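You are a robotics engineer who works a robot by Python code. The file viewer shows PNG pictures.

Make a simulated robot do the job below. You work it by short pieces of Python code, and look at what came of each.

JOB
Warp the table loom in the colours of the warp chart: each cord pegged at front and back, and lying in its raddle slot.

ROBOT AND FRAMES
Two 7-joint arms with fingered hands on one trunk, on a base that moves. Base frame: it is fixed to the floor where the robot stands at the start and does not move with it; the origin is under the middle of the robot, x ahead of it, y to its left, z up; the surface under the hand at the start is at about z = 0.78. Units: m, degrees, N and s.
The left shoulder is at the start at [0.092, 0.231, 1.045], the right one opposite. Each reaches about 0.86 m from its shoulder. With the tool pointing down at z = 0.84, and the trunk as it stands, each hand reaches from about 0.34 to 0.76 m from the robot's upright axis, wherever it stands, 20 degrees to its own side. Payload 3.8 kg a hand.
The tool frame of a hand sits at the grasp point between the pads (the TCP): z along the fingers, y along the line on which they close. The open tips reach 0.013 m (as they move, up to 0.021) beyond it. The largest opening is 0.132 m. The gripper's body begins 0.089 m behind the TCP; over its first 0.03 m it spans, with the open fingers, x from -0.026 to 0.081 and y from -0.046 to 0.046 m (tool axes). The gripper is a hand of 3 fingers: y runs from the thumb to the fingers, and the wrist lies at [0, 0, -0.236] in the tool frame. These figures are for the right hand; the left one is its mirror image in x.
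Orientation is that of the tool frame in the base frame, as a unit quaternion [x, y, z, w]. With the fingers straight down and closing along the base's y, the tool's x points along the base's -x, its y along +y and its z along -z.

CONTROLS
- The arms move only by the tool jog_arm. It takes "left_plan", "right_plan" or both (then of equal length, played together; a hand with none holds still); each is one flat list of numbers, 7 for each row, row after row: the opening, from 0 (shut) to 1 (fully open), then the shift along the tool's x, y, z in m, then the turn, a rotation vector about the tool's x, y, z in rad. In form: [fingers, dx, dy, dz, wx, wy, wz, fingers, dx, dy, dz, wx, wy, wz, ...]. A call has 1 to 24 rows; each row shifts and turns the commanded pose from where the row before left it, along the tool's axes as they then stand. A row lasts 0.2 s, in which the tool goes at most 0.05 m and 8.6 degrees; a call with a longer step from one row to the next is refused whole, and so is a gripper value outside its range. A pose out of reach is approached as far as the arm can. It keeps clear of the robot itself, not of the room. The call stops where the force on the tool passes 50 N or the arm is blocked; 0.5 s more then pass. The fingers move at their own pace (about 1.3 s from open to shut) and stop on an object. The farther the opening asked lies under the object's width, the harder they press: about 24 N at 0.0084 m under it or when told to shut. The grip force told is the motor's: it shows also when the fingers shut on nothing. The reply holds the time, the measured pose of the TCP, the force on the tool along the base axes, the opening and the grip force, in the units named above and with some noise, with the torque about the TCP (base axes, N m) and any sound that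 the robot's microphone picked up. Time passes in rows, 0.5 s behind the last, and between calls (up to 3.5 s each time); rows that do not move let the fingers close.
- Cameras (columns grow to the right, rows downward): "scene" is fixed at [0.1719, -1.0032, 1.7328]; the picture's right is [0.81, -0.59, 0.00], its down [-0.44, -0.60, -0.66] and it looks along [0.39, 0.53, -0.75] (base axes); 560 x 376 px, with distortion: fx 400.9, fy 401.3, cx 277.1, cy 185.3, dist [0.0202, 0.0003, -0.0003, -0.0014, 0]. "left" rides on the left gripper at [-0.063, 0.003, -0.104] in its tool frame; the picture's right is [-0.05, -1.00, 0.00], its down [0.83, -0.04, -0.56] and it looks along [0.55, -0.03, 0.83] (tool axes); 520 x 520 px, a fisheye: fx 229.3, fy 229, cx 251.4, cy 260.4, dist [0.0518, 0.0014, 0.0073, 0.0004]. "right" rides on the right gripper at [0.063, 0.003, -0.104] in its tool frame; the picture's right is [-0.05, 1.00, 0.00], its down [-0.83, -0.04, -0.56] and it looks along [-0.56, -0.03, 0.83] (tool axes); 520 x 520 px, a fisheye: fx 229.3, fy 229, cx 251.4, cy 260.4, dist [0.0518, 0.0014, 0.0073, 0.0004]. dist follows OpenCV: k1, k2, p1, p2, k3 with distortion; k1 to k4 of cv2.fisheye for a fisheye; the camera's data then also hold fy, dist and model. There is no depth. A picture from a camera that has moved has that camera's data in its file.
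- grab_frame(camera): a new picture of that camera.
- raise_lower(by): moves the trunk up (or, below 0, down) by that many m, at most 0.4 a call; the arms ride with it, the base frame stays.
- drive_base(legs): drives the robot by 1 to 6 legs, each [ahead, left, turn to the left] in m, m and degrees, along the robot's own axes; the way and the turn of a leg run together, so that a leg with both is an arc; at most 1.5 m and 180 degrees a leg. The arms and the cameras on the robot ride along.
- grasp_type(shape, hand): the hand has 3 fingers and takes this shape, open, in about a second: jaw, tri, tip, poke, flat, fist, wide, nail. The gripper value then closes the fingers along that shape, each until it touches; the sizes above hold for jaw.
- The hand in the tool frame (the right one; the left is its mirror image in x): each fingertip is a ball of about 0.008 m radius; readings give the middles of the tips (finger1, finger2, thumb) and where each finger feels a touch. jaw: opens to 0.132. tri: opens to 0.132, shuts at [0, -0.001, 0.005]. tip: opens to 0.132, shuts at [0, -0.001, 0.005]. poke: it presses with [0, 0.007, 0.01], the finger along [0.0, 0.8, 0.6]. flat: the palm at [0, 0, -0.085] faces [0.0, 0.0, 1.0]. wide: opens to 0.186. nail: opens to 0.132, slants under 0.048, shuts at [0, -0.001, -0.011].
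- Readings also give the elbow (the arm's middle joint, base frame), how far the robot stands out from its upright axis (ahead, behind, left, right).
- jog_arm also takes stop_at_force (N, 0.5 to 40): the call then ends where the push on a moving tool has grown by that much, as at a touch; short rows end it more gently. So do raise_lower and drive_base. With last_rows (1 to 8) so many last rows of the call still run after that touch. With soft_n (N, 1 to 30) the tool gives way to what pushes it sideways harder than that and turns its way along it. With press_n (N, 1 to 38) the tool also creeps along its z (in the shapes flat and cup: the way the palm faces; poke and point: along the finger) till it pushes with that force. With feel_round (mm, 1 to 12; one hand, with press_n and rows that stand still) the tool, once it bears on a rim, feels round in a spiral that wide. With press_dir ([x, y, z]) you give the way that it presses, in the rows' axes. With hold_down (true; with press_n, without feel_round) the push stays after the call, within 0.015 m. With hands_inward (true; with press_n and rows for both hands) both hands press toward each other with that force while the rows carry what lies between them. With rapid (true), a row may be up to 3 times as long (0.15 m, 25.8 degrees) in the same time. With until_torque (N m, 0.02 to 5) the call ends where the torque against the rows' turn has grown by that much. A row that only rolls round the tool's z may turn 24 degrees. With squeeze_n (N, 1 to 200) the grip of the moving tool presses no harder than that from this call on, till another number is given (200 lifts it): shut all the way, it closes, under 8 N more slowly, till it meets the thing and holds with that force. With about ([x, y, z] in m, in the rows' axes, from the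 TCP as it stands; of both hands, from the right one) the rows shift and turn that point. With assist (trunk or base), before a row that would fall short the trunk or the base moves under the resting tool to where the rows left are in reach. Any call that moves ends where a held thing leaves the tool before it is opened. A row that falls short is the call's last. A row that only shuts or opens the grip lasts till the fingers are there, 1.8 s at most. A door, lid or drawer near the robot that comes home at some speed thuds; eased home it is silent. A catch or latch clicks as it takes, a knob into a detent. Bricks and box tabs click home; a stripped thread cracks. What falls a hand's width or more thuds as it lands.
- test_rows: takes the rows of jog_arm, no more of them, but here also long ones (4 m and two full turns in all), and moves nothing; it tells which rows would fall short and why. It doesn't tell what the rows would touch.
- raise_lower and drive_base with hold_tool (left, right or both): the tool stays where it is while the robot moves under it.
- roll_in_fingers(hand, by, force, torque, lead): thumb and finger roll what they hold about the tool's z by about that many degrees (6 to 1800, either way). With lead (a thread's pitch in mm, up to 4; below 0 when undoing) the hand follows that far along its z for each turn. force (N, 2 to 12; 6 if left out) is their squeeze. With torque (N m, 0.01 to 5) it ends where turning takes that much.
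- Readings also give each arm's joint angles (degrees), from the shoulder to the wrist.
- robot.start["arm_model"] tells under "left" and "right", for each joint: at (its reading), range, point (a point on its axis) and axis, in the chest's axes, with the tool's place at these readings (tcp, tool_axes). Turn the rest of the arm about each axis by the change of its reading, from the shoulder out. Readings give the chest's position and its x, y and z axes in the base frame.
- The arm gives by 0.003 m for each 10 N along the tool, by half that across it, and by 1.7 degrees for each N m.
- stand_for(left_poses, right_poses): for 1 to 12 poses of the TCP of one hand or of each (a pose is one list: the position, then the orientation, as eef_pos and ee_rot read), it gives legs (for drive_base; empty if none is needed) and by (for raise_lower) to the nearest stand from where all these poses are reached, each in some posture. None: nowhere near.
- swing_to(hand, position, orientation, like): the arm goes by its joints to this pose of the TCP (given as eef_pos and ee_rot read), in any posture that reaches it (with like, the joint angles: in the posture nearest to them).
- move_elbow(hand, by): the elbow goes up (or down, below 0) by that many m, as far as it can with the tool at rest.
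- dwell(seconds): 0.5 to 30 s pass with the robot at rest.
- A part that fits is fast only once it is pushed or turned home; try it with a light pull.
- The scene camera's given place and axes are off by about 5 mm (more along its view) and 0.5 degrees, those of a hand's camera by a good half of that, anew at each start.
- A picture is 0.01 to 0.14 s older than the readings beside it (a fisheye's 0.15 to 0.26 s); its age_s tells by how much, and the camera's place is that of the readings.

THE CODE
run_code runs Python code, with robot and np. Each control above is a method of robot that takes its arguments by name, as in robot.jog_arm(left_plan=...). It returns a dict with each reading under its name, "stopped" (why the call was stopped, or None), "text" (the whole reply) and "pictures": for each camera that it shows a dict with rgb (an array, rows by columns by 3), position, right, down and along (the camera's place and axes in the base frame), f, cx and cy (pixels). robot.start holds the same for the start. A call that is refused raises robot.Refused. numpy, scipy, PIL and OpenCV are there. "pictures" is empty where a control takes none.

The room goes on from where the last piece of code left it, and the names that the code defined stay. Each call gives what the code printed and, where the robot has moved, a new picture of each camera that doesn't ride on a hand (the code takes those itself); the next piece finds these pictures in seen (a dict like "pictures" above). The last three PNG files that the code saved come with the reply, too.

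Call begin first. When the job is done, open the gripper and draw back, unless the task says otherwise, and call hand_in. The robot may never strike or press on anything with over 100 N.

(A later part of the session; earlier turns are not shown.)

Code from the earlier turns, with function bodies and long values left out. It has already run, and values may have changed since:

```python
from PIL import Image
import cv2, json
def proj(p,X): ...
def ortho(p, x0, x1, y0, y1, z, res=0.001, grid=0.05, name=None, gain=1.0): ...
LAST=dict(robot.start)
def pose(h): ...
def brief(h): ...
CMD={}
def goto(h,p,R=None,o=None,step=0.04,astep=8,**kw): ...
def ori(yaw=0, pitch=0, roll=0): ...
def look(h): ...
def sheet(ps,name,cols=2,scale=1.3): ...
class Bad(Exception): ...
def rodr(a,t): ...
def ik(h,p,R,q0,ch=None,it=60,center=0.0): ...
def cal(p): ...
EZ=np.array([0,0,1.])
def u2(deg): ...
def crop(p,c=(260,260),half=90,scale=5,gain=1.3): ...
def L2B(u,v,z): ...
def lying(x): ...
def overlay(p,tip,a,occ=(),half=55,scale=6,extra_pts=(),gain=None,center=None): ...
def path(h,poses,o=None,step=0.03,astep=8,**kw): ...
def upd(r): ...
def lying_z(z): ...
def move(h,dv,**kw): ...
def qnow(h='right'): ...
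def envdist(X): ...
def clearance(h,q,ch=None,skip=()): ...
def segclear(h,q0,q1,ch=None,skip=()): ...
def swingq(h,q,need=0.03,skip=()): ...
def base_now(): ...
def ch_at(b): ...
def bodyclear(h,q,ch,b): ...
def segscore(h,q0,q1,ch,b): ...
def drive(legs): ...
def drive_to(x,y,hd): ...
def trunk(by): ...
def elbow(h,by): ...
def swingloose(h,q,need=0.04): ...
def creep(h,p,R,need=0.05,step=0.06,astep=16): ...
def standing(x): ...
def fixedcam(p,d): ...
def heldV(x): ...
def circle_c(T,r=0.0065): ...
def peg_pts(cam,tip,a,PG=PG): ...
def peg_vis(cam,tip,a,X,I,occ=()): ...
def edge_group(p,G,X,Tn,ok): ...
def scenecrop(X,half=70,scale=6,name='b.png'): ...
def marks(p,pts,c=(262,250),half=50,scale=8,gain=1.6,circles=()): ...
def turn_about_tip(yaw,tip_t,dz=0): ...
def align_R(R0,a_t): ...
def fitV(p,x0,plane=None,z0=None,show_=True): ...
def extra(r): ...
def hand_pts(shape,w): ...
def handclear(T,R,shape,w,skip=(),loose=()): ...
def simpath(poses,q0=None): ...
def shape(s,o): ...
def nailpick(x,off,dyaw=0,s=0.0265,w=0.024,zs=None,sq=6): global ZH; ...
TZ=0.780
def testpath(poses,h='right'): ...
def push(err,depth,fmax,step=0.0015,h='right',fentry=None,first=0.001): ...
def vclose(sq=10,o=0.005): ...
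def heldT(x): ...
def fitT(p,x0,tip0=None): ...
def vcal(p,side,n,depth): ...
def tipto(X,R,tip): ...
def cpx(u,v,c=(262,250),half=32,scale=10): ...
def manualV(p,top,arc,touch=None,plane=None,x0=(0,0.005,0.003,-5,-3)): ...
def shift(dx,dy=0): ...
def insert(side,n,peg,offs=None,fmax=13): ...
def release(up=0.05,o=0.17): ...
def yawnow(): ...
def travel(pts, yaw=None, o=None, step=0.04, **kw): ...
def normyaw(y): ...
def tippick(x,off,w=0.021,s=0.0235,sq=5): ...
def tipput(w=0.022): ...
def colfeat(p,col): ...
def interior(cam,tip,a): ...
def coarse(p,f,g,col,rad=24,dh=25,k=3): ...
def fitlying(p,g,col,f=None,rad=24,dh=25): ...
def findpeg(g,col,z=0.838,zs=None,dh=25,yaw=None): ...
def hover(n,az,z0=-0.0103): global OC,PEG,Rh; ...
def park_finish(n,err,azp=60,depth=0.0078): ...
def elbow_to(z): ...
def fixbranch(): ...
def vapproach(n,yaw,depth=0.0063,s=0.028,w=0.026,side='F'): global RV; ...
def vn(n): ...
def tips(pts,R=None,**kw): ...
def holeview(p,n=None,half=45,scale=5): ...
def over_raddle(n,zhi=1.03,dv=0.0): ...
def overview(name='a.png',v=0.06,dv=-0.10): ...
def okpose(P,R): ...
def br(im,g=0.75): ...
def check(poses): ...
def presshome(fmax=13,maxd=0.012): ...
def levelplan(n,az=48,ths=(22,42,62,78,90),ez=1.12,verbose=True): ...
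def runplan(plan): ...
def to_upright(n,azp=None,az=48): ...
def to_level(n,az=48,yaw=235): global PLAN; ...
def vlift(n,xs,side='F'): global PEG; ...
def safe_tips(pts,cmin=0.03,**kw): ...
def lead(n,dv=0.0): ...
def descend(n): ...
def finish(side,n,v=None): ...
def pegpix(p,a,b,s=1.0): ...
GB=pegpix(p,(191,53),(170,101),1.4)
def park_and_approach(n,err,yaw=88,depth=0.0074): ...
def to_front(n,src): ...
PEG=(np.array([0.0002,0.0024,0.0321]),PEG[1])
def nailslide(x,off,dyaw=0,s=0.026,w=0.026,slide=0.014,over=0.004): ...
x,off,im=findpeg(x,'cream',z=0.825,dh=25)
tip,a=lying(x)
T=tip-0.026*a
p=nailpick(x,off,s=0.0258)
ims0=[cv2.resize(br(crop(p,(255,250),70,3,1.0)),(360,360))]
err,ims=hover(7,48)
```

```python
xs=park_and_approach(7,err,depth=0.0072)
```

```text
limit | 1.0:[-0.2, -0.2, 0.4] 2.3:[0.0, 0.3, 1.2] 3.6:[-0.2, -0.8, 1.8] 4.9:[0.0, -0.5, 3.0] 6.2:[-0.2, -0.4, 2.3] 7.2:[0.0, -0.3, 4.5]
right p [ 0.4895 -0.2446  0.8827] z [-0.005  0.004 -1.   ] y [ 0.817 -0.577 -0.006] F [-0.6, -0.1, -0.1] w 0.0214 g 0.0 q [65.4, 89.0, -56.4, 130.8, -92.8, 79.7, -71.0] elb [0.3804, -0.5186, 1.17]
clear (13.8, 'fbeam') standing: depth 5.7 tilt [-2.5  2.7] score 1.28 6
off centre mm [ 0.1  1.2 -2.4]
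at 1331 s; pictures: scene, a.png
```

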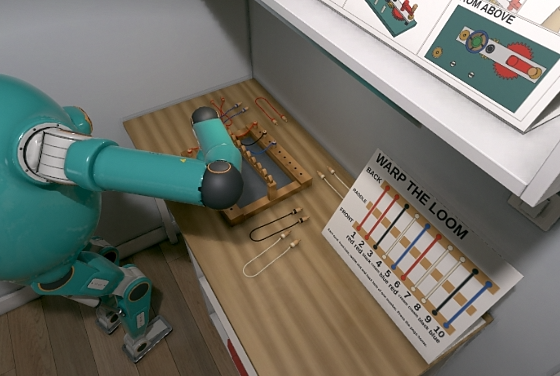

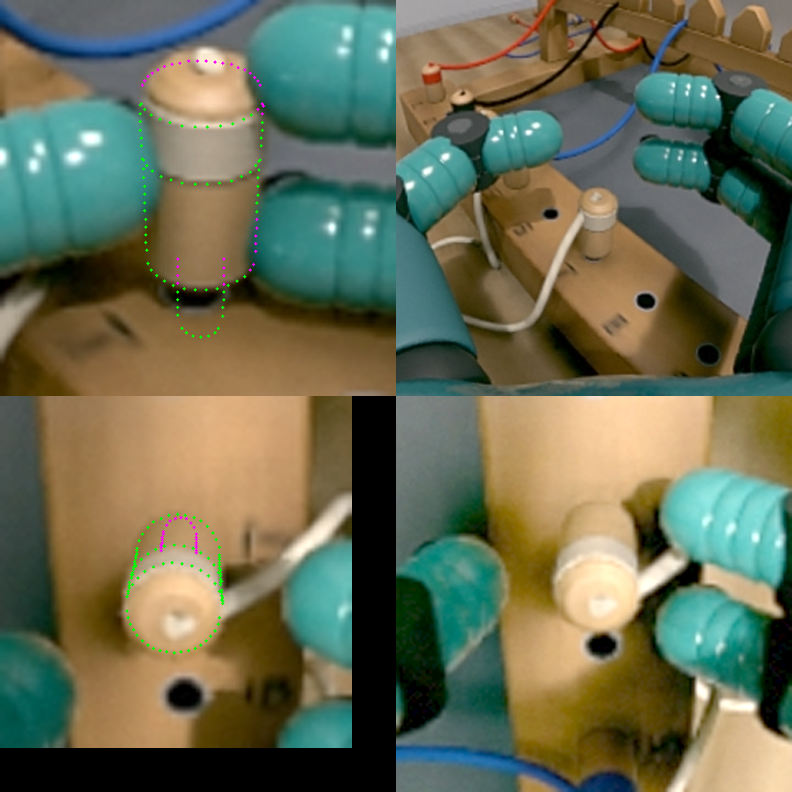

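```python
def raise_to(n,src,zhi=1.08):
    safe_tips([L2B(-0.02,vn(src),0.90),L2B(-0.02,0.5*(vn(src)+vn(n)),1.0),L2B(-0.015,vn(n),zhi),L2B(0.03,vn(n),zhi-0.015)],step=0.025,cmin=0.025)
p2=vlift(7,xs)
raise_to(4,7)
print(clearance('right',qnow()))
shift(0.045)
im=lead(4); sheet([im,cv2.resize(br(crop(p2,(260,250),60,3,1.0)),(360,360))],'a.png',scale=1.0)
```

```text
[[0.0117, 0.0097, 0.0058], [-0.0126, 0.0081, 0.006], [0.0007, -0.0099, 0.0033]] [[0.006, 0.0062, 0.0051], [-0.0064, 0.0062, 0.0062], [0.0005, -0.0041, 0.0046]] 8.2 0.0024 [-0.33, 0.39, 0.02]
tip by hole [-0.4  3.2 33.4] 4
[[0.0117, 0.0097, 0.0058], [-0.0125, 0.0082, 0.0052], [0.0007, -0.0099, 0.0033]] [[0.005, 0.0058, 0.0042], [-0.0064, 0.0061, 0.0051], [-0.0007, -0.0039, 0.0049]] 9.6
Traceback (most recent call last):
  File "code153", line 4, in <module>
    raise_to(4,7)
    ~~~~~~~~^^^^^
  File "code153", line 2, in raise_to
    safe_tips([L2B(-0.02,vn(src),0.90),L2B(-0.02,0.5*(vn(src)+vn(n)),1.0),L2B(-0.015,vn(n),zhi),L2B(0.03,vn(n),zhi-0.015)],step=0.025,cmin=0.025)
    ~~~~~~~~~^^^^^^^^^^^^^^^^^^^^^^^^^^^^^^^^^^^^^^^^^^^^^^^^^^^^^^^^^^^^^^^^^^^^^^^^^^^^^^^^^^^^^^^^^^^^^^^^^^^^^^^^^^^^^^^^^^^^^^^^^^^^^^^^^^^^
  File "code139", line 12, in safe_tips
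    if c[0]<cmin and c[1].split('/')[0] in('shelf','chart','lwall','bwall'): raise Bad('clearance %s at %s'%(c,X))
                                                                             ^^^^^^^^^^^^^^^^^^^^^^^^^^^^^^^^^^^^^
Bad: clearance (-0.002, 'shelf/fore') at [ 0.4791 -0.1542  1.08  ]
at 1335 s; pictures: scene
```

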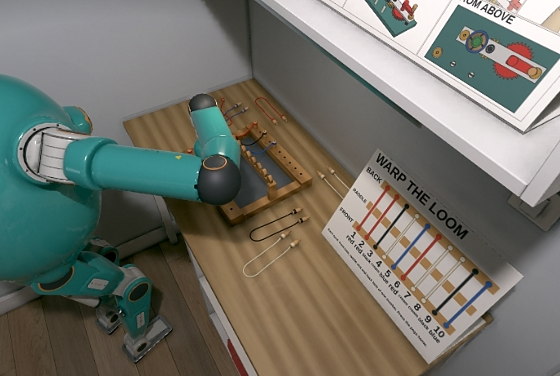

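```python
def raise_to(n,src,zhi=1.045):
    safe_tips([L2B(-0.02,vn(src),0.90),L2B(-0.02,0.5*(vn(src)+vn(n)),1.0),L2B(-0.015,vn(n),zhi),L2B(0.03,vn(n),zhi-0.005)],step=0.025,cmin=0.025)
raise_to(4,7)
print(clearance('right',qnow()))
shift(0.045)
im=lead(4); sheet([im,cv2.resize(br(crop(p2,(260,250),60,3,1.0)),(360,360))],'a.png',scale=1.0)
```

```text
(0.036, 'shelf/fore')
base [0.1153, -0.0438, 14.9] (0.073, 'lwall/knuckle')
[[0.0117, 0.0097, 0.0058], [-0.0125, 0.0082, 0.0052], [0.0007, -0.0099, 0.0033]] 9.6 [-0.49, -0.12, 0.11] (0.112, 'bwall/knuckle')
at 1345 s; pictures: scene, a.png
```

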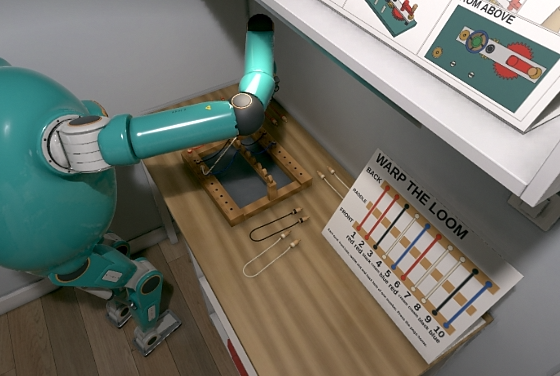

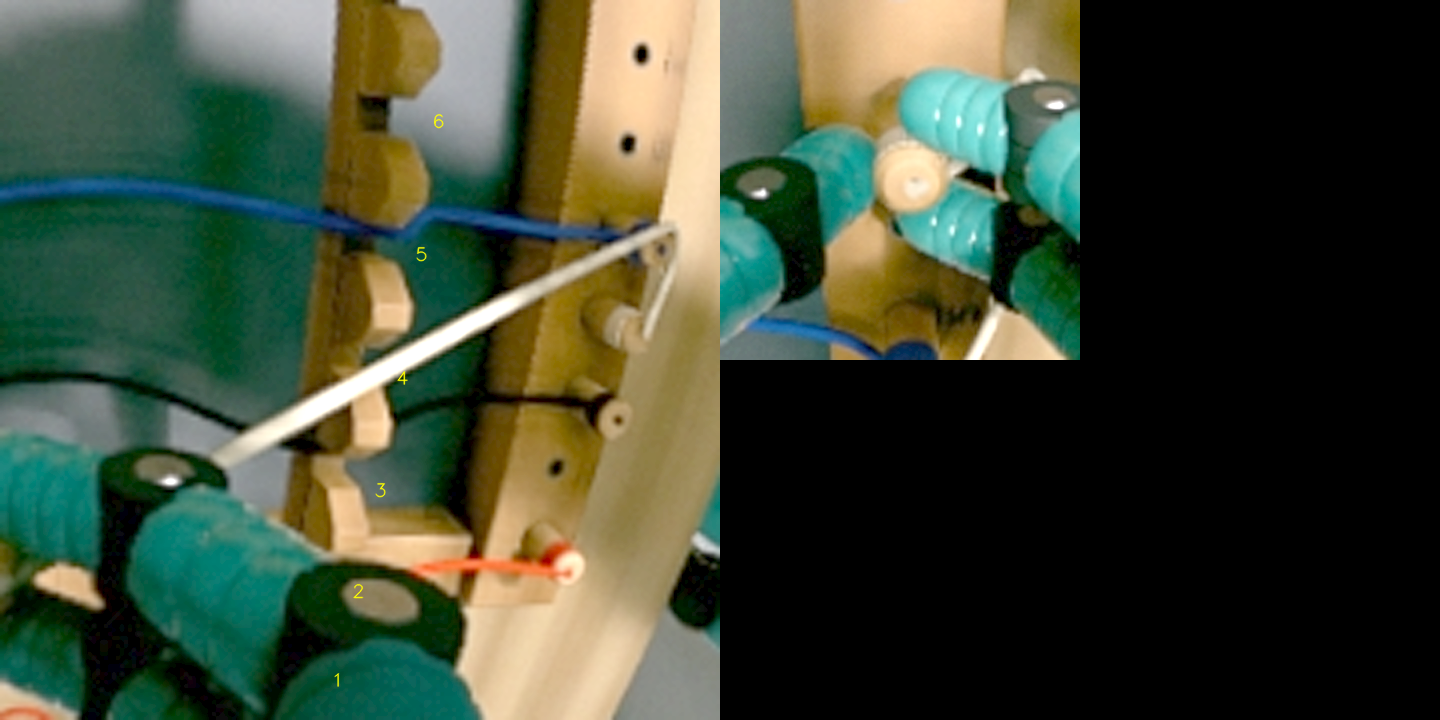

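```python
v4=vn(4)
safe_tips([L2B(0.17,v4-0.01,0.99),L2B(0.09,vn(5)-0.01,1.03)],step=0.02)
shift(-0.045)
safe_tips([L2B(0.0,vn(6),1.04),L2B(-0.045,vn(5),1.045),L2B(-0.045,v4+0.07,1.045),L2B(-0.01,v4+0.15,1.045)],step=0.02,cmin=0.025)
p=cal(look('right')); print(LAST['right_fingertips'],LAST['right_grip_force'],LAST['right_mean force'],clearance('right',qnow()))
c=proj(p,L2B(0.0,v4,0.85)); print(c); Image.fromarray(br(crop(p,np.clip(c,90,430),90,4,1.0))).save('a.png')
scenecrop(L2B(0.0,v4,0.88),half=45,scale=8)
```

```text
base [0.0728, -0.0446, 14.6] (0.076, 'lwall/knuckle')
[[0.0117, 0.0097, 0.0058], [-0.0125, 0.0082, 0.0052], [0.0007, -0.0099, 0.0033]] 9.5 [0.12, 0.04, -0.21] (0.033, 'shelf/fore')
[242.9132  61.4076]
at 1354 s; pictures: scene, a.png, b.png
```

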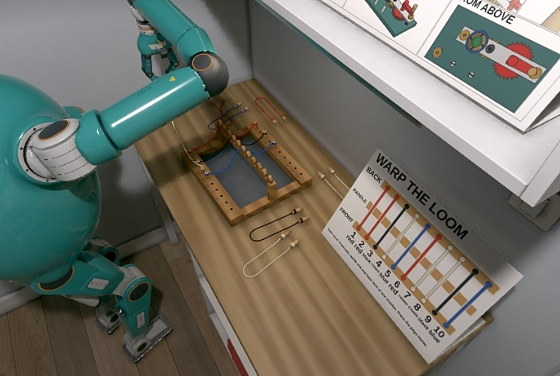

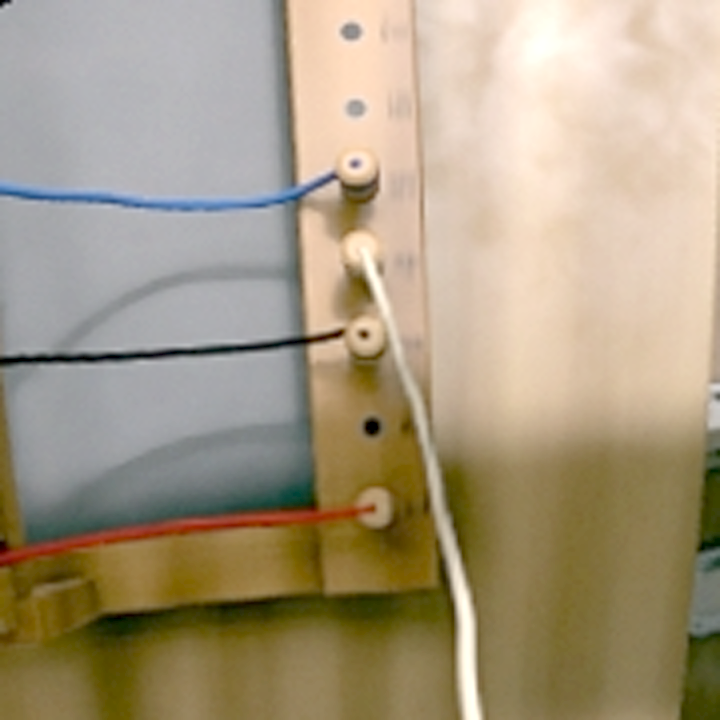

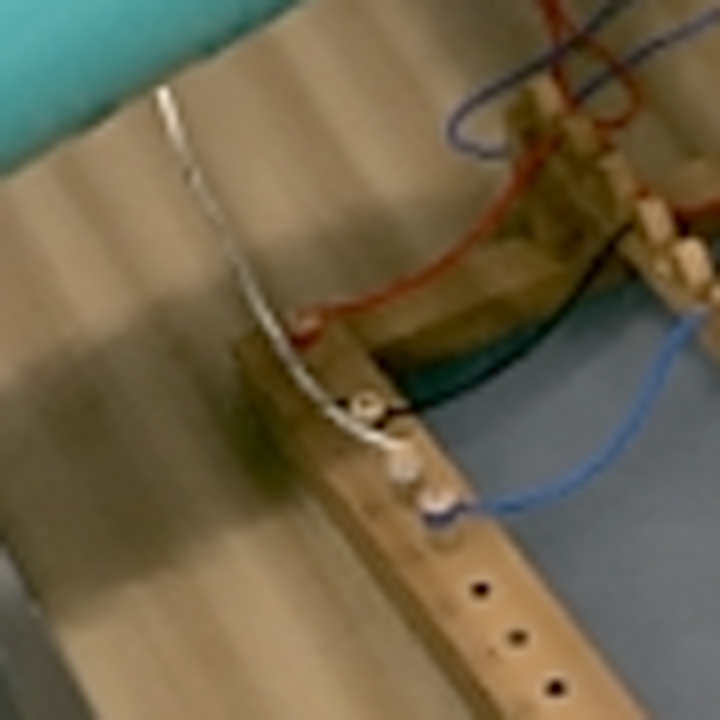

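```python
safe_tips([L2B(-0.01,v4+0.195,1.045),L2B(0.05,v4+0.185,1.042),L2B(0.11,v4+0.15,1.032)],step=0.015,cmin=0.025)
p=cal(look('right')); print(LAST['right_mean force'])
c=proj(p,L2B(0.03,v4+0.02,0.86)); im1=br(crop(p,np.clip(c,90,430),90,4,1.0))
shift(0.045)
safe_tips([L2B(0.15,v4+0.07,1.025),L2B(0.165,v4,1.02),L2B(0.19,v4,0.995),L2B(0.23,v4,0.955)],step=0.014,cmin=0.025)
def slotview(n):
    p=cal(look('right')); print(LAST['right_fingertips'],LAST['right_grip_force'],LAST['right_mean force'],clearance('right',qnow()))
    c=proj(p,L2B(0.125,vn(n),0.89)); im=br(crop(p,c,90,4,1.0))
    for k in range(1,11):
        uv=(proj(p,L2B(0.125,vn(k),0.902))-(np.floor(c)-90))*4
        cv2.putText(im,str(k),(int(uv[0])+14,int(uv[1])+6),0,0.6,(255,255,0),1,cv2.LINE_AA)
    return im
sheet([im1,slotview(4)],'a.png',scale=1.0)
```

```text
[-0.08, 0.01, 0.28]
base [0.1183, -0.0437, 14.6] (0.072, 'lwall/knuckle')
[[0.0117, 0.0097, 0.0058], [-0.0125, 0.0082, 0.0052], [0.0007, -0.0099, 0.0033]] 9.6 [-0.09, 0.04, 0.26] (0.112, 'bwall/knuckle')
at 1365 s; pictures: scene, a.png
```

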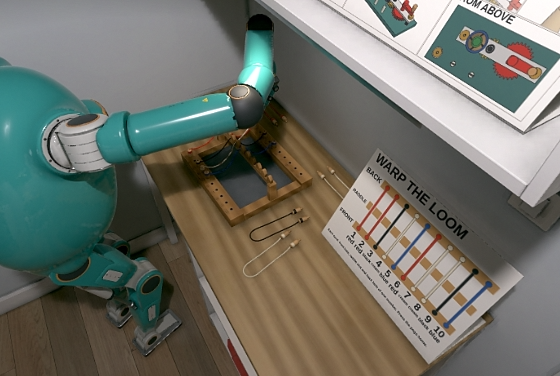

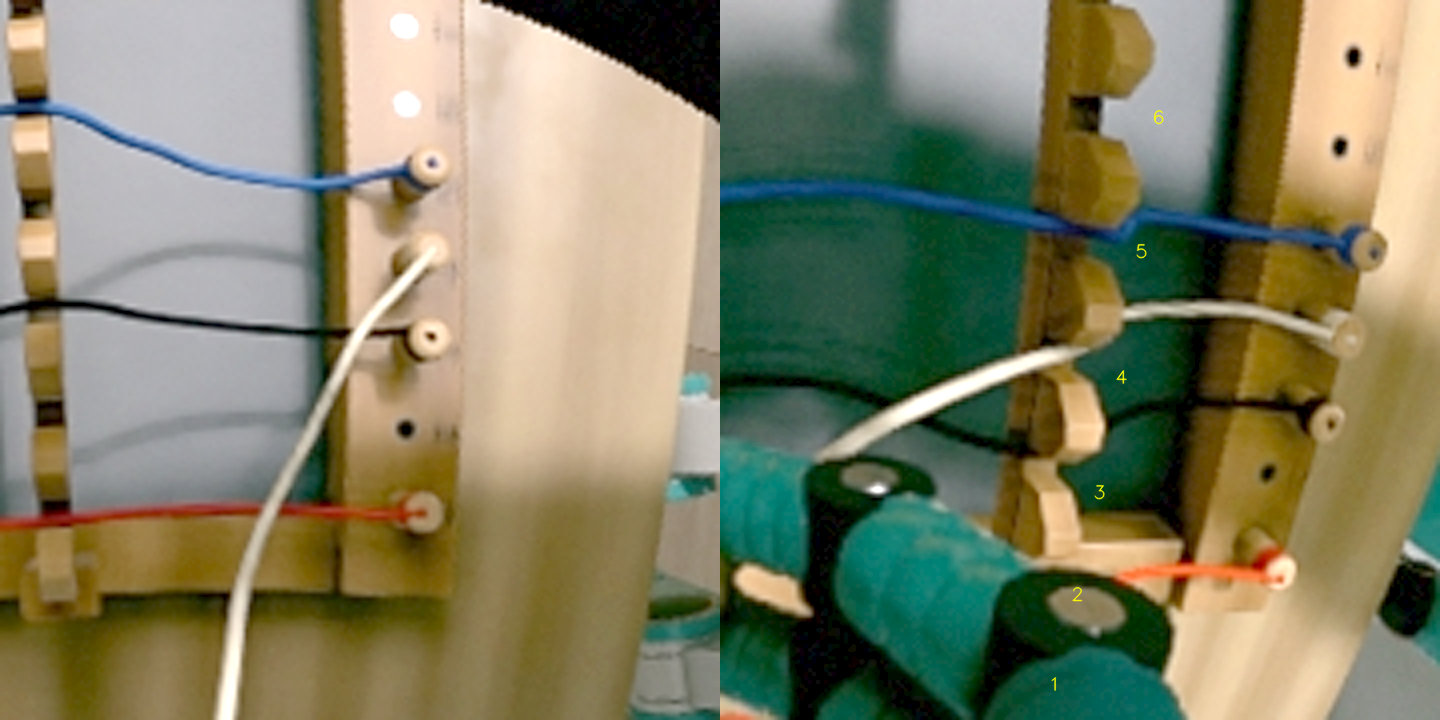

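```python
sheet(descend(4),'a.png',scale=1.3)
```

```text
tip-hole mm [-2.8  0.7  5.2] axis [-0.    -0.001 -1.   ] ['B2', 'B6', 'B7', 'B8']
[[0.0117, 0.0097, 0.0058], [-0.0125, 0.0082, 0.0052], [0.0007, -0.0099, 0.0033]] [[0.0066, 0.0065, 0.0043], [-0.0076, 0.0055, 0.0055], [-0.0005, -0.0025, 0.0039]] 9.9 [0.13, 0.06, 0.07]
at 1369 s; pictures: scene, a.png
```

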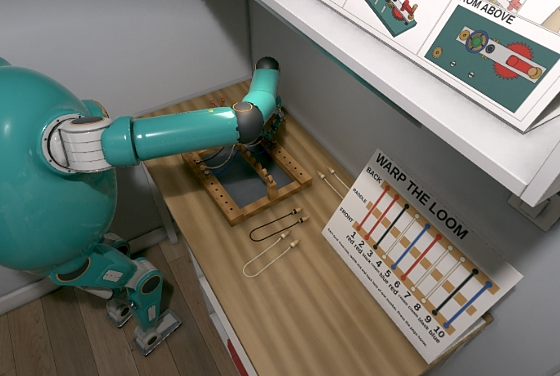

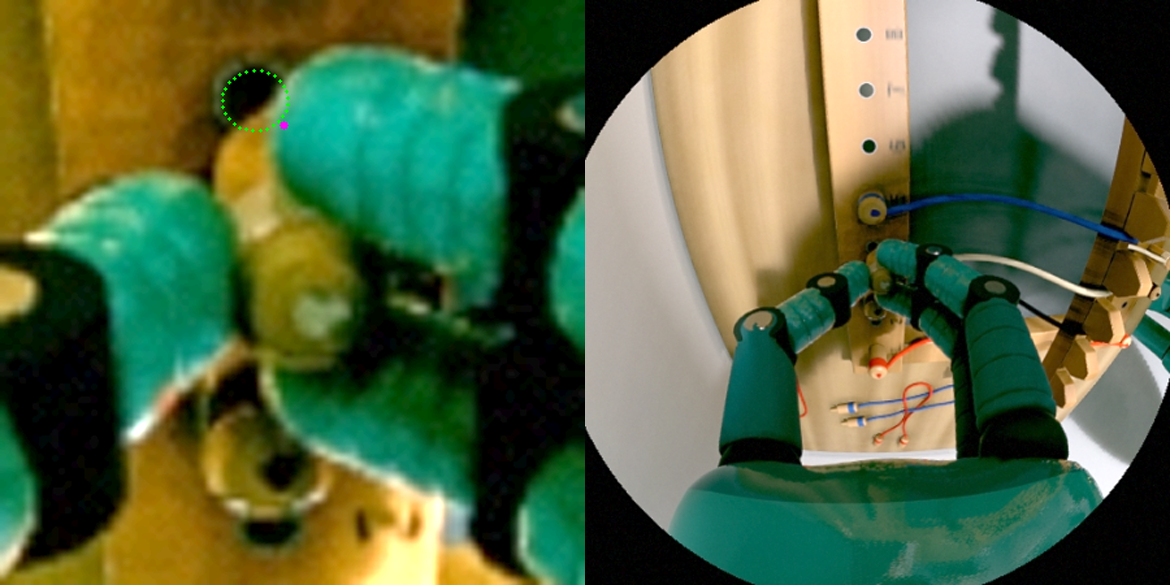

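```python
PEG=(np.array([-0.0001,0.0022,0.0330]),PEG[1])
finish('B',4,v=0.03)
```

```text
tip-hole mm [-1.8  0.3  5.7] axis [-0.    -0.001 -1.   ] ['B2', 'B6', 'B7', 'B8']
tip-hole mm [-0.3 -0.6  2.1] axis [-0.    -0.001 -1.   ] ['B2', 'B6', 'B7', 'B8']
tip-hole mm [0.1 0.2 2. ] axis [-0.    -0.001 -1.   ] ['B2', 'B6', 'B7', 'B8']
(0, 0) 0.7:[0.3, -0.1, 0.1] 1.7:[0.6, 0.2, 0.4] 2.7:[-0.8, -0.2, 0.5] 3.7:[-0.8, 0.2, 2.4]
heard: snap
snap 6:[-0.3, 0.4, 2.4] 8:[-0.3, 0.3, 4.3] 10:[0.4, 0.8, 6.1] 12:[0.8, 0.6, 5.9] 14:[0.4, 0.3, 4.8]
snap [[0.0124, 0.006, 0.0044], [-0.0122, 0.0055, 0.004], [-0.0001, -0.0071, 0.0028]] 9.8 ['heard: snap', 'heard: snap', 'heard: snap']
at 1390 s; pictures: scene, a.png
```

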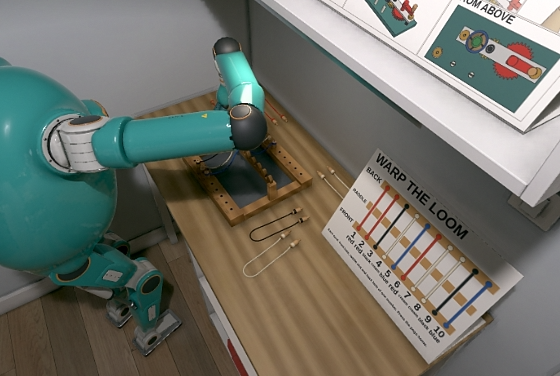

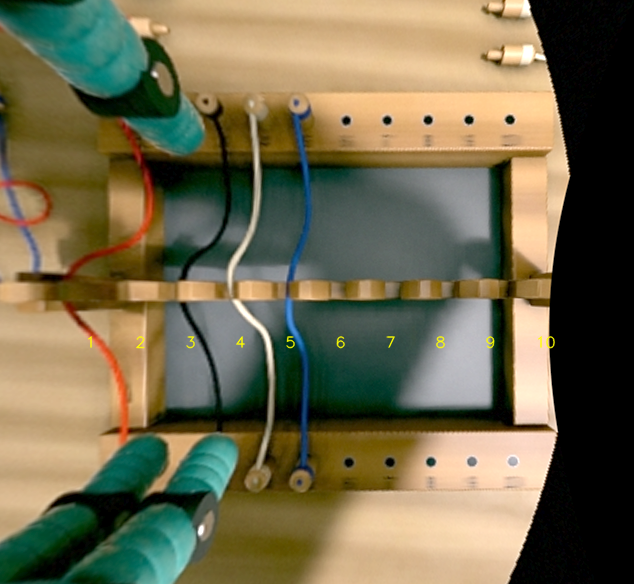

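```python
travel([0.60,-0.06,0.98],87,o=0.16)
b=np.array([0.125,-0.047,25.0]); print(clearance('left',qnow('left'),ch_at(b)))
drive_to(*b); print(clearance('left',qnow('left')))
shape('tip',0.16)
check([(np.array([0.68,0.12,0.93]),ori(82)),(np.array([0.723,0.18,0.84]),ori(82)),(np.array([0.723,0.187,0.79]),ori(82))])
```

```text
(0.094, 'lwall/upper')
base [0.125, -0.0501, 24.7] out [0.524, 0.28, 0.309, 0.466]
(0.092, 'lwall/upper')
right hand would fall short: row 3 (row 3: the arm is stretched; short by 0.042 m and 0.0 degrees; the last pose is in reach with the trunk moved by -0.15 m; with assist 
[0.68 0.12 0.93] [100.  37. -73.  69. -89.  90.  85.] 0.0001 (0.095, 'lwall/fore')
[0.723 0.18  0.84 ] [100.   7. -75.  11. -91.  82.  57.] 0.0004 (0.031, 'lwall/fore')
[0.723 0.187 0.79 ] [ 95.  13. -81.  26. -89.  76.  65.] 0.0146 (-0.003, 'table/tip')
at 1393 s; pictures: scene
```

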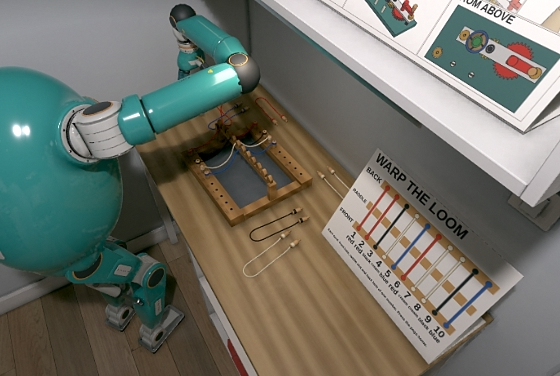

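```python
b=np.array([0.165,-0.033,25.0]); print(clearance('left',qnow('left'),ch_at(b)),clearance('right',qnow(),ch_at(b)))
drive_to(*b); print(clearance('left',qnow('left')))
check([(np.array([0.68,0.12,0.93]),ori(82)),(np.array([0.723,0.18,0.84]),ori(82)),(np.array([0.723,0.187,0.79]),ori(82))])
```

```text
(0.071, 'lwall/upper') (0.094, 'raddle/tip')
stops so far: 1
stopped in leg 1: the robot was blocked (the scanner: something stands in the base's way); the commanded pose is now the measured one
base [0.1362, -0.0438, 24.9] out [0.524, 0.28, 0.309, 0.465]
Traceback (most recent call last):
  File "code161", line 2, in <module>
    drive_to(*b); print(clearance('left',qnow('left')))
    ~~~~~~~~^^^^
  File "code49", line 13, in drive_to
    if legs: drive(legs)
             ~~~~~^^^^^^
  File "code49", line 7, in drive
    if r['stopped']: raise Bad(r['stopped'])
                     ^^^^^^^^^^^^^^^^^^^^^^^
Bad: stopped in leg 1: the robot was blocked (the scanner: something stands in the base's way); the commanded pose is now the measured one
at 1396 s; pictures: scene
```

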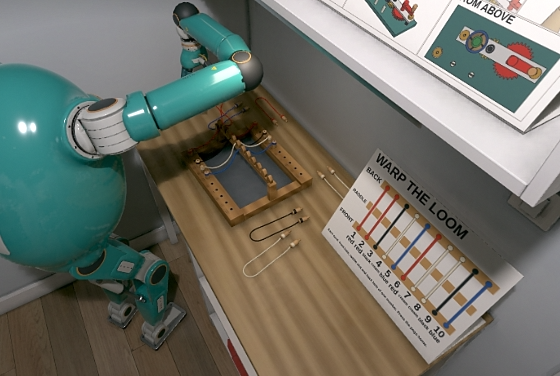

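```python
b=np.array([0.1362,-0.0438,33.0]); print(clearance('left',qnow('left'),ch_at(b)),clearance('right',qnow(),ch_at(b)))
drive([[0,0,8.0]]); print(clearance('left',qnow('left'))); brief('right')
check([(np.array([0.68,0.12,0.93]),ori(82)),(np.array([0.723,0.18,0.84]),ori(82)),(np.array([0.723,0.187,0.79]),ori(82))])
```

```text
(0.102, 'lwall/upper') (0.131, 'lwall/fore')
stops so far: 1
base [0.1378, -0.0413, 32.8] out [0.524, 0.28, 0.309, 0.465]
(0.101, 'lwall/upper')
right p [0.598  0.0902 0.9796] z [ 0.004 -0.001 -1.   ] y [-0.965 -0.263 -0.004] F [-0.1, -0.2, -0.6] w 0.022 g 0.0 q [98.9, 58.4, -68.4, 105.8, -83.6, 92.9, 86.8] elb [0.632, -0.2082, 1.1994]
every row is in reach
[0.68 0.12 0.93] [ 96.  52. -72.  85. -88.  89.  94.] 0.0 (0.095, 'lwall/fore')
[0.723 0.18  0.84 ] [ 93.  34. -75.  55. -93.  82.  80.] 0.0 (0.031, 'lwall/fore')
[0.723 0.187 0.79 ] [ 90.  29. -76.  47. -94.  77.  77.] 0.0 (-0.003, 'table/tip')
at 1397 s; pictures: scene
```

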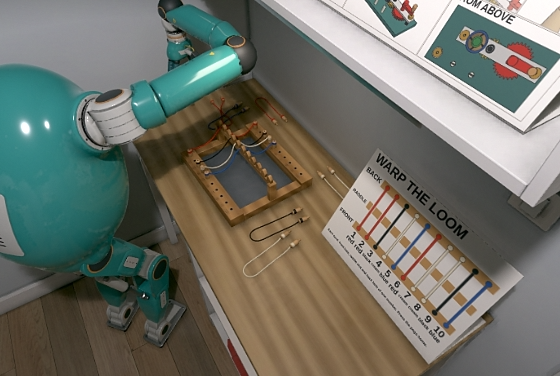

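```python
def findpeg(g,col,z=0.838,zs=None,dh=25,yaw=None,ahead=0.010):
    global PF
    c=np.array([g[0],g[1],0])+ahead*u2(g[2]); yaw=normyaw(g[2]) if yaw is None else yaw
    travel([c[0],c[1],max(z,CMD['right'][0][2])],yaw); travel([c[0],c[1],z])
    p=cal(look('right')); f=lying if zs is None else lying_z(zs); PF=p
    x,sc_,sc0=fitlying(p,g,col,f,dh=dh); off=0.5*(CMD['right'][0]-p['tcp'][0])
    print('peg',x.round(4),'score %.2f %.2f'%(sc_,sc0)); im=overlay(p,*f(x),half=45,scale=5)
    if sc0<1.3: Image.fromarray(im).save('c.png'); raise Bad('poor fit')
    return x,off,im
travel([0.70,0.13,0.90],82)
x,off,im=findpeg([0.723,0.195,80],'red',ahead=-0.022,dh=15)
print(clearance('right',qnow(),skip=('tip',)))
Image.fromarray(im).save('a.png')
Image.fromarray(br(ortho(PF,0.66,0.78,0.03,0.19,TZ+0.003,res=0.0002,grid=0))).save('b.png')
tip,a=lying(x); T=tip-0.0235*a; T[2]=TZ+0.013
print(T,handclear(T,ori(x[2]),'tip',0.020,loose=[([0.765,0.182],72)]),okpose(T,ori(x[2])))
q,e=ik('right',T,ori(x[2]),qnow()); print(clearance('right',q,skip=('tip','knuckle')))
```

```text
stops so far: 1
stops so far: 1
stops so far: 1
peg [ 0.7211  0.1893 74.5842] score 1.38 1.74
(0.039, 'lwall/fore')
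[0.7202 0.1859 0.793 ] (7.1, 'loose0') (array([ 90.,  30., -76.,  49., -95.,  78.,  86.]), np.float64(0.0), (-0.0, 'table/tip'))
(0.025, 'lwall/fore')
at 1400 s; pictures: scene, a.png, b.png
```

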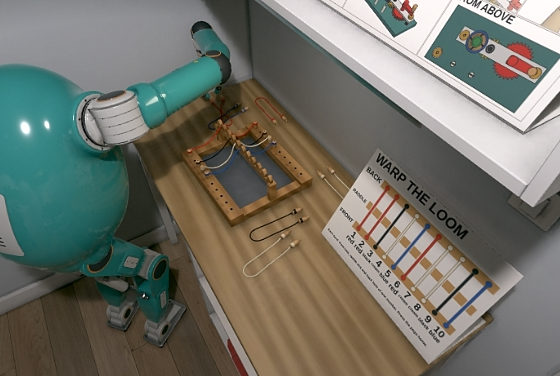

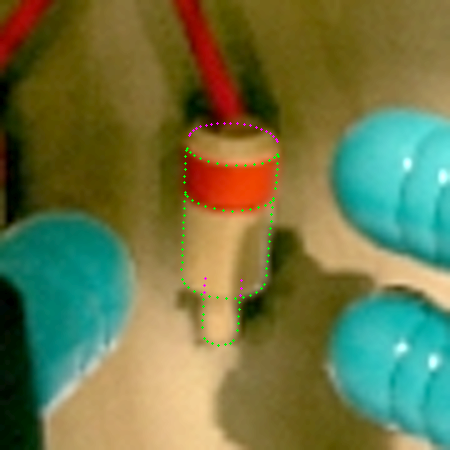

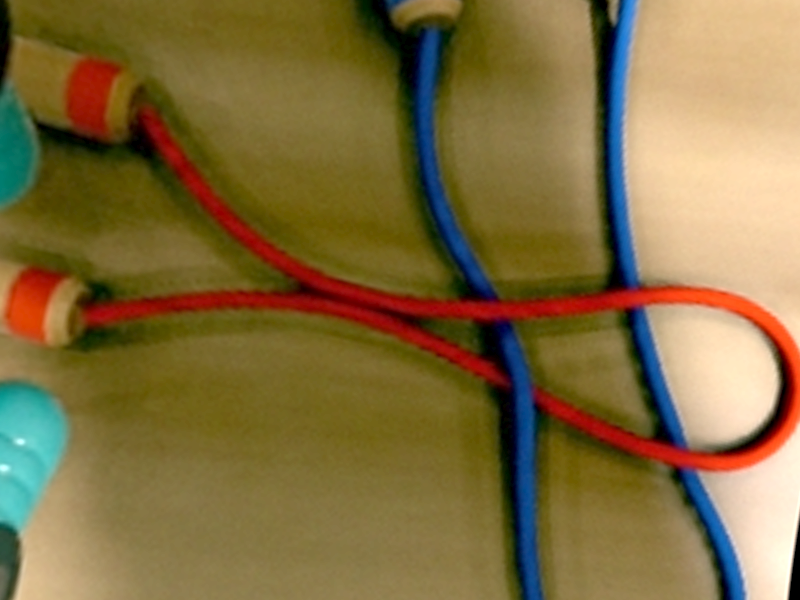

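```python
_extra0=extra
def extra(r):
    t=_extra0(r)
    return '\n'.join(l for l in t.split('\n') if not l.startswith('stops so far')) if t else t
tippick(x,off,w=0.020)
P=CMD['right'][0]; travel([0.665,0.172,P[2]],85,step=0.012); print(LAST['right_fingertips'],LAST.get('right_touch'))
tipput()
move('right',[0,-0.03,0.02]); shape('nail',0.18)
x,off,im=findpeg([0.765,0.182,72],'red',z=0.828,ahead=-0.012,dh=15)
tip,a=lying(x); T=tip-0.026*a; T[2]=TZ-0.002
q,e=ik('right',T,ori(x[2]),qnow()); print(q.round(),e,clearance('right',q,skip=('tip','knuckle')),handclear(T,ori(x[2]),'nail',0.024,loose=[([0.665,0.175],85),([0.795,0.11],5)]))
Image.fromarray(im).save('a.png')
print(testpath([(T,ori(x[2]))]))
```

```text
touch at 0.7947
[[0.0121, 0.0126, 0.0048], [-0.0119, 0.0137, 0.0055], [0.0001, -0.0141, 0.0044]] [[0.0113, 0.0073, 0.0062], [-0.0113, 0.0054, 0.006], [-0.0004, -0.0061, 0.006]] 5.2
[[0.0121, 0.0126, 0.0048], [-0.0119, 0.0137, 0.0055], [0.0001, -0.0141, 0.0044]] [[0.0123, 0.0066, 0.0069], [-0.0117, 0.0062, 0.0069], [0.0003, -0.0067, 0.0068]]
peg [ 0.7627  0.1788 74.2426] score 1.32 1.67
[ 90.  25. -75.  31. -93.  76.  73.] 1.9849209843401962e-05 (0.034, 'lwall/fore') (34.4, 'lwall')
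every row is in reach
at 1418 s; pictures: scene, a.png
```

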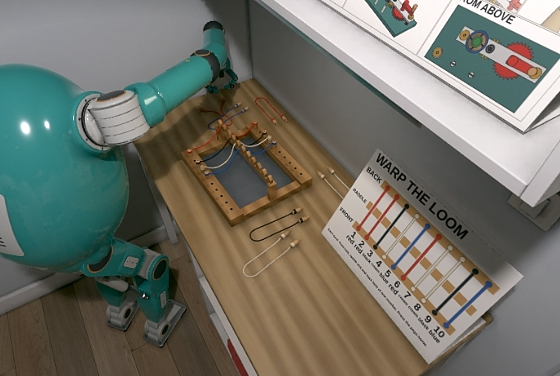

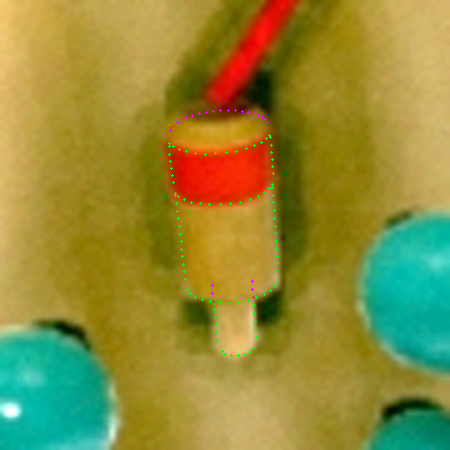

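```python
HP=[(T+[0,0,0.03],ori(x[2])),(np.array([0.735,0.10,0.87]),ori(130)),(np.array([0.71,0.06,0.92]),ori(190)),(np.array([0.70,0.06,0.97]),ori(235)),(np.array([0.70,0.07,1.06]),ori(235,28)),(np.array([0.69,0.08,1.16]),ori(235,62)),(np.array([0.58,0.09,1.16]),ori(235,58))]
check(HP)
```

```text
every row is in reach
[0.761 0.173 0.808] [ 92.  28. -75.  37. -93.  79.  76.] 0.0 (0.015, 'table/tip')
[0.735 0.1   0.87 ] [ 91.  51. -74.  74. -91.  83.  35.] 0.0 (0.077, 'table/tip')
[0.71 0.06 0.92] [ 92.  61. -72.  89. -88.  87. -19.] 0.0 (0.094, 'raddle/knuckle')
[0.7  0.06 0.97] [ 96.  62. -69.  91. -85.  92. -63.] 0.0 (0.12, 'raddle/tip')
[0.7  0.07 1.06] [ 95.  79. -61. 113. -93.  75. -53.] 0.0 (0.079, 'shelf/fore')
[0.69 0.08 1.16] [  89.   93.  -52.  132. -117.   51.  -33.] 0.0001 (0.077, 'shelf/fore')
[0.58 0.09 1.16] [  97.   84.  -48.  144. -114.   73.  -18.] 0.0125 (0.059, 'shelf/fore')
at 1418 s; pictures: scene
```

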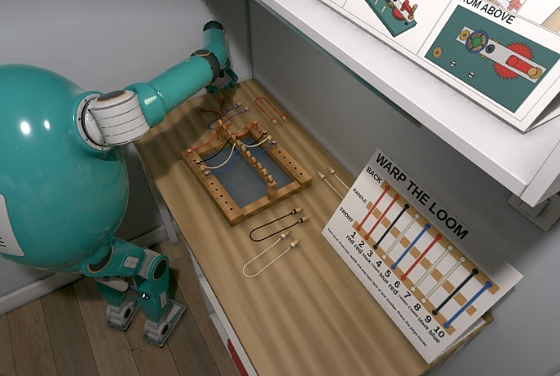

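```python
p=nailpick(x,off,s=0.0258); ims0=[cv2.resize(br(crop(p,(255,250),70,3,1.0)),(360,360))]
path('right',HP[1:4],step=0.025,astep=8)
path('right',HP[4:6],step=0.012,astep=4)
p=cal(look('right')); print(LAST['right_fingertips'],LAST['right_grip_force'],LAST['right_width'],LAST['right_mean force'],clearance('right',qnow())); brief('right')
sheet([br(p['rgb']),ims0[0]],'a.png',scale=1.4); scenecrop([0.68,0.08,0.85],half=50,scale=8)
```

```text
touch at 0.7768 [None, [-0.0122, 0.0158, -0.0029], [0.0002, -0.0214, -0.0027]]
[[0.012, 0.0125, -0.0113], [-0.0124, 0.0122, -0.0111], [0.0003, -0.0149, -0.013]] [[0.0098, 0.0081, -0.0104], [-0.0111, 0.0082, -0.0093], [0.0009, -0.009, -0.0113]] 6.4
[[0.012, 0.0125, -0.0113], [-0.0124, 0.0122, -0.0111], [0.0003, -0.0149, -0.013]] [[0.0101, 0.0061, -0.011], [-0.0107, 0.0052, -0.011], [-0.0002, -0.0079, -0.0118]] 5.6 0.0108
[[0.0121, 0.0125, -0.0114], [-0.0124, 0.0122, -0.0111], [-0.0003, -0.0155, -0.0124]] 6.4 0.0094 [0.29, -0.19, 0.22] (0.077, 'shelf/fore')
right p [0.6897 0.0798 1.1603] z [ 0.507  0.721 -0.473] y [ 0.818 -0.575  0.002] F [-0.2, 0.1, -0.2] w 0.0094 g 6.4 q [86.5, 92.3, -49.5, 131.6, -117.3, 51.9, -33.8] elb [0.5743, -0.3847, 1.2306]
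at 1436 s; pictures: scene, a.png, b.png
```

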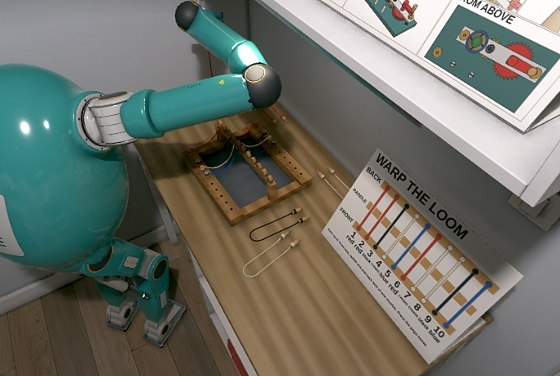

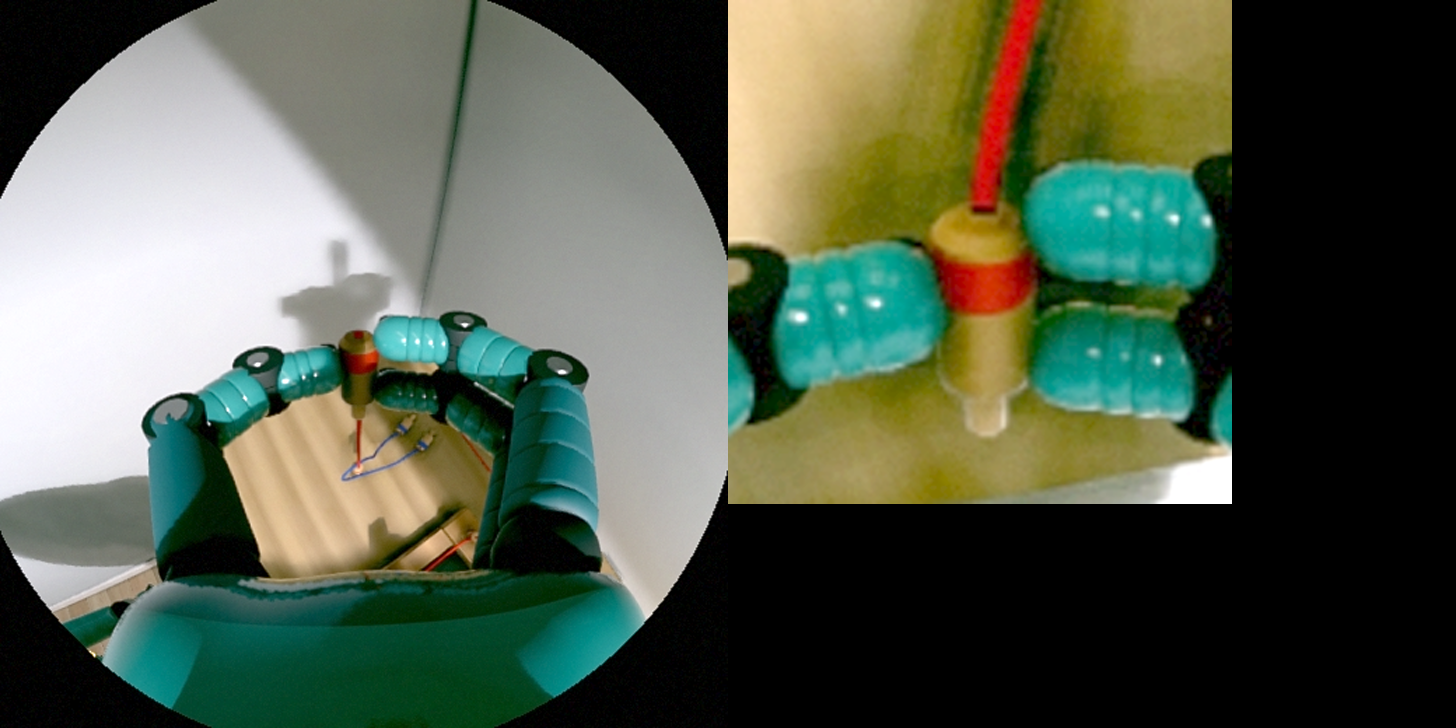

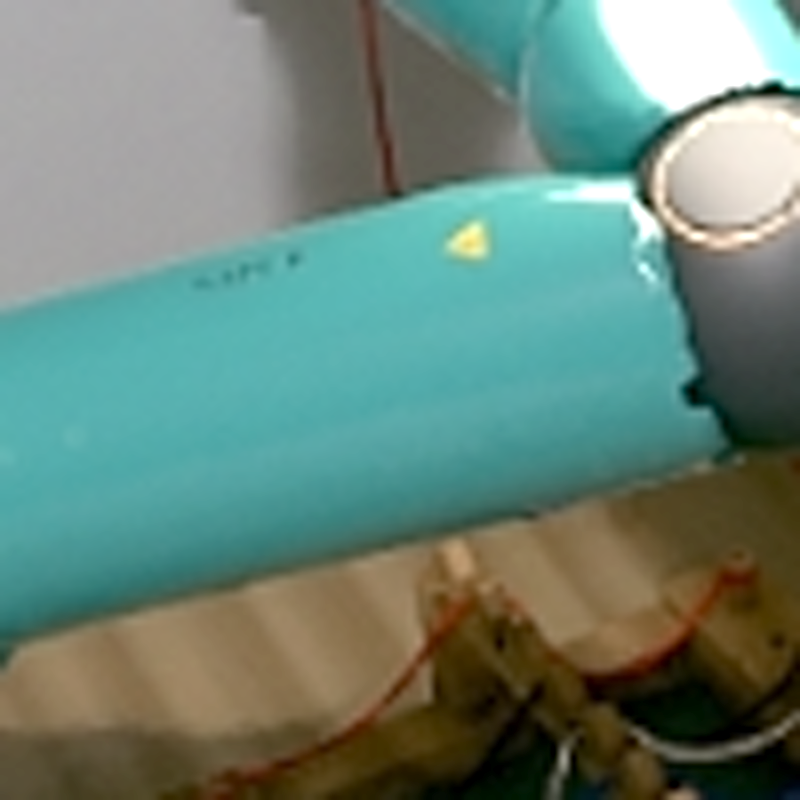

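```python
def hold_drive(x,y,hd):
    b=base_now(); legs=[]
    if abs(hd-b[2])>0.7: legs.append([0.0,0.0,float(hd-b[2])])
    d=rodr(EZ,-np.radians(hd if legs else b[2]))@np.array([x-b[0],y-b[1],0])
    if np.linalg.norm(d)>0.004: legs.append([float(d[0]),float(d[1]),0.0])
    r=upd(robot.drive_base(legs=legs,hold_tool='right')); ex=extra(r)
    if ex: print(ex)
    CMD['left']=pose('left'); CMD['right']=pose('right'); print('base',LAST['robot x, y, heading'],clearance('left',qnow('left')),clearance('right',qnow()))
    if r['stopped']: raise Bad(r['stopped'])
path('right',[(np.array([0.64,0.085,1.175]),ori(235,62))],step=0.012)
hold_drive(0.073,-0.045,14.7)
path('right',[(np.array([0.53,0.085,1.172]),ori(235,57))],step=0.015)
p=cal(look('right')); print(LAST['right_fingertips'],LAST['right_grip_force'],LAST['right_width'],LAST['right_mean force'],clearance('right',qnow())); brief('right')
sheet([br(p['rgb'])],'a.png',cols=1,scale=1.5); scenecrop([0.62,0.08,0.85],half=50,scale=8)
```

```text
base [0.07, -0.0462, 14.7] (0.077, 'lwall/knuckle') (0.063, 'shelf/fore')
[[0.0121, 0.0125, -0.0114], [-0.0124, 0.0124, -0.0108], [-0.0003, -0.0155, -0.0124]] 3.9 0.0094 [0.06, 0.02, 0.36] (0.053, 'shelf/fore')
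right p [0.53   0.0844 1.1748] z [ 0.481  0.686 -0.546] y [ 0.82  -0.573  0.003] F [-1.6, -0.8, 0.3] w 0.0094 g 3.9 q [104.8, 61.4, -54.1, 128.0, -114.3, 67.4, -31.3] elb [0.4823, -0.3619, 1.2366]
at 1447 s; pictures: scene, a.png, b.png
```

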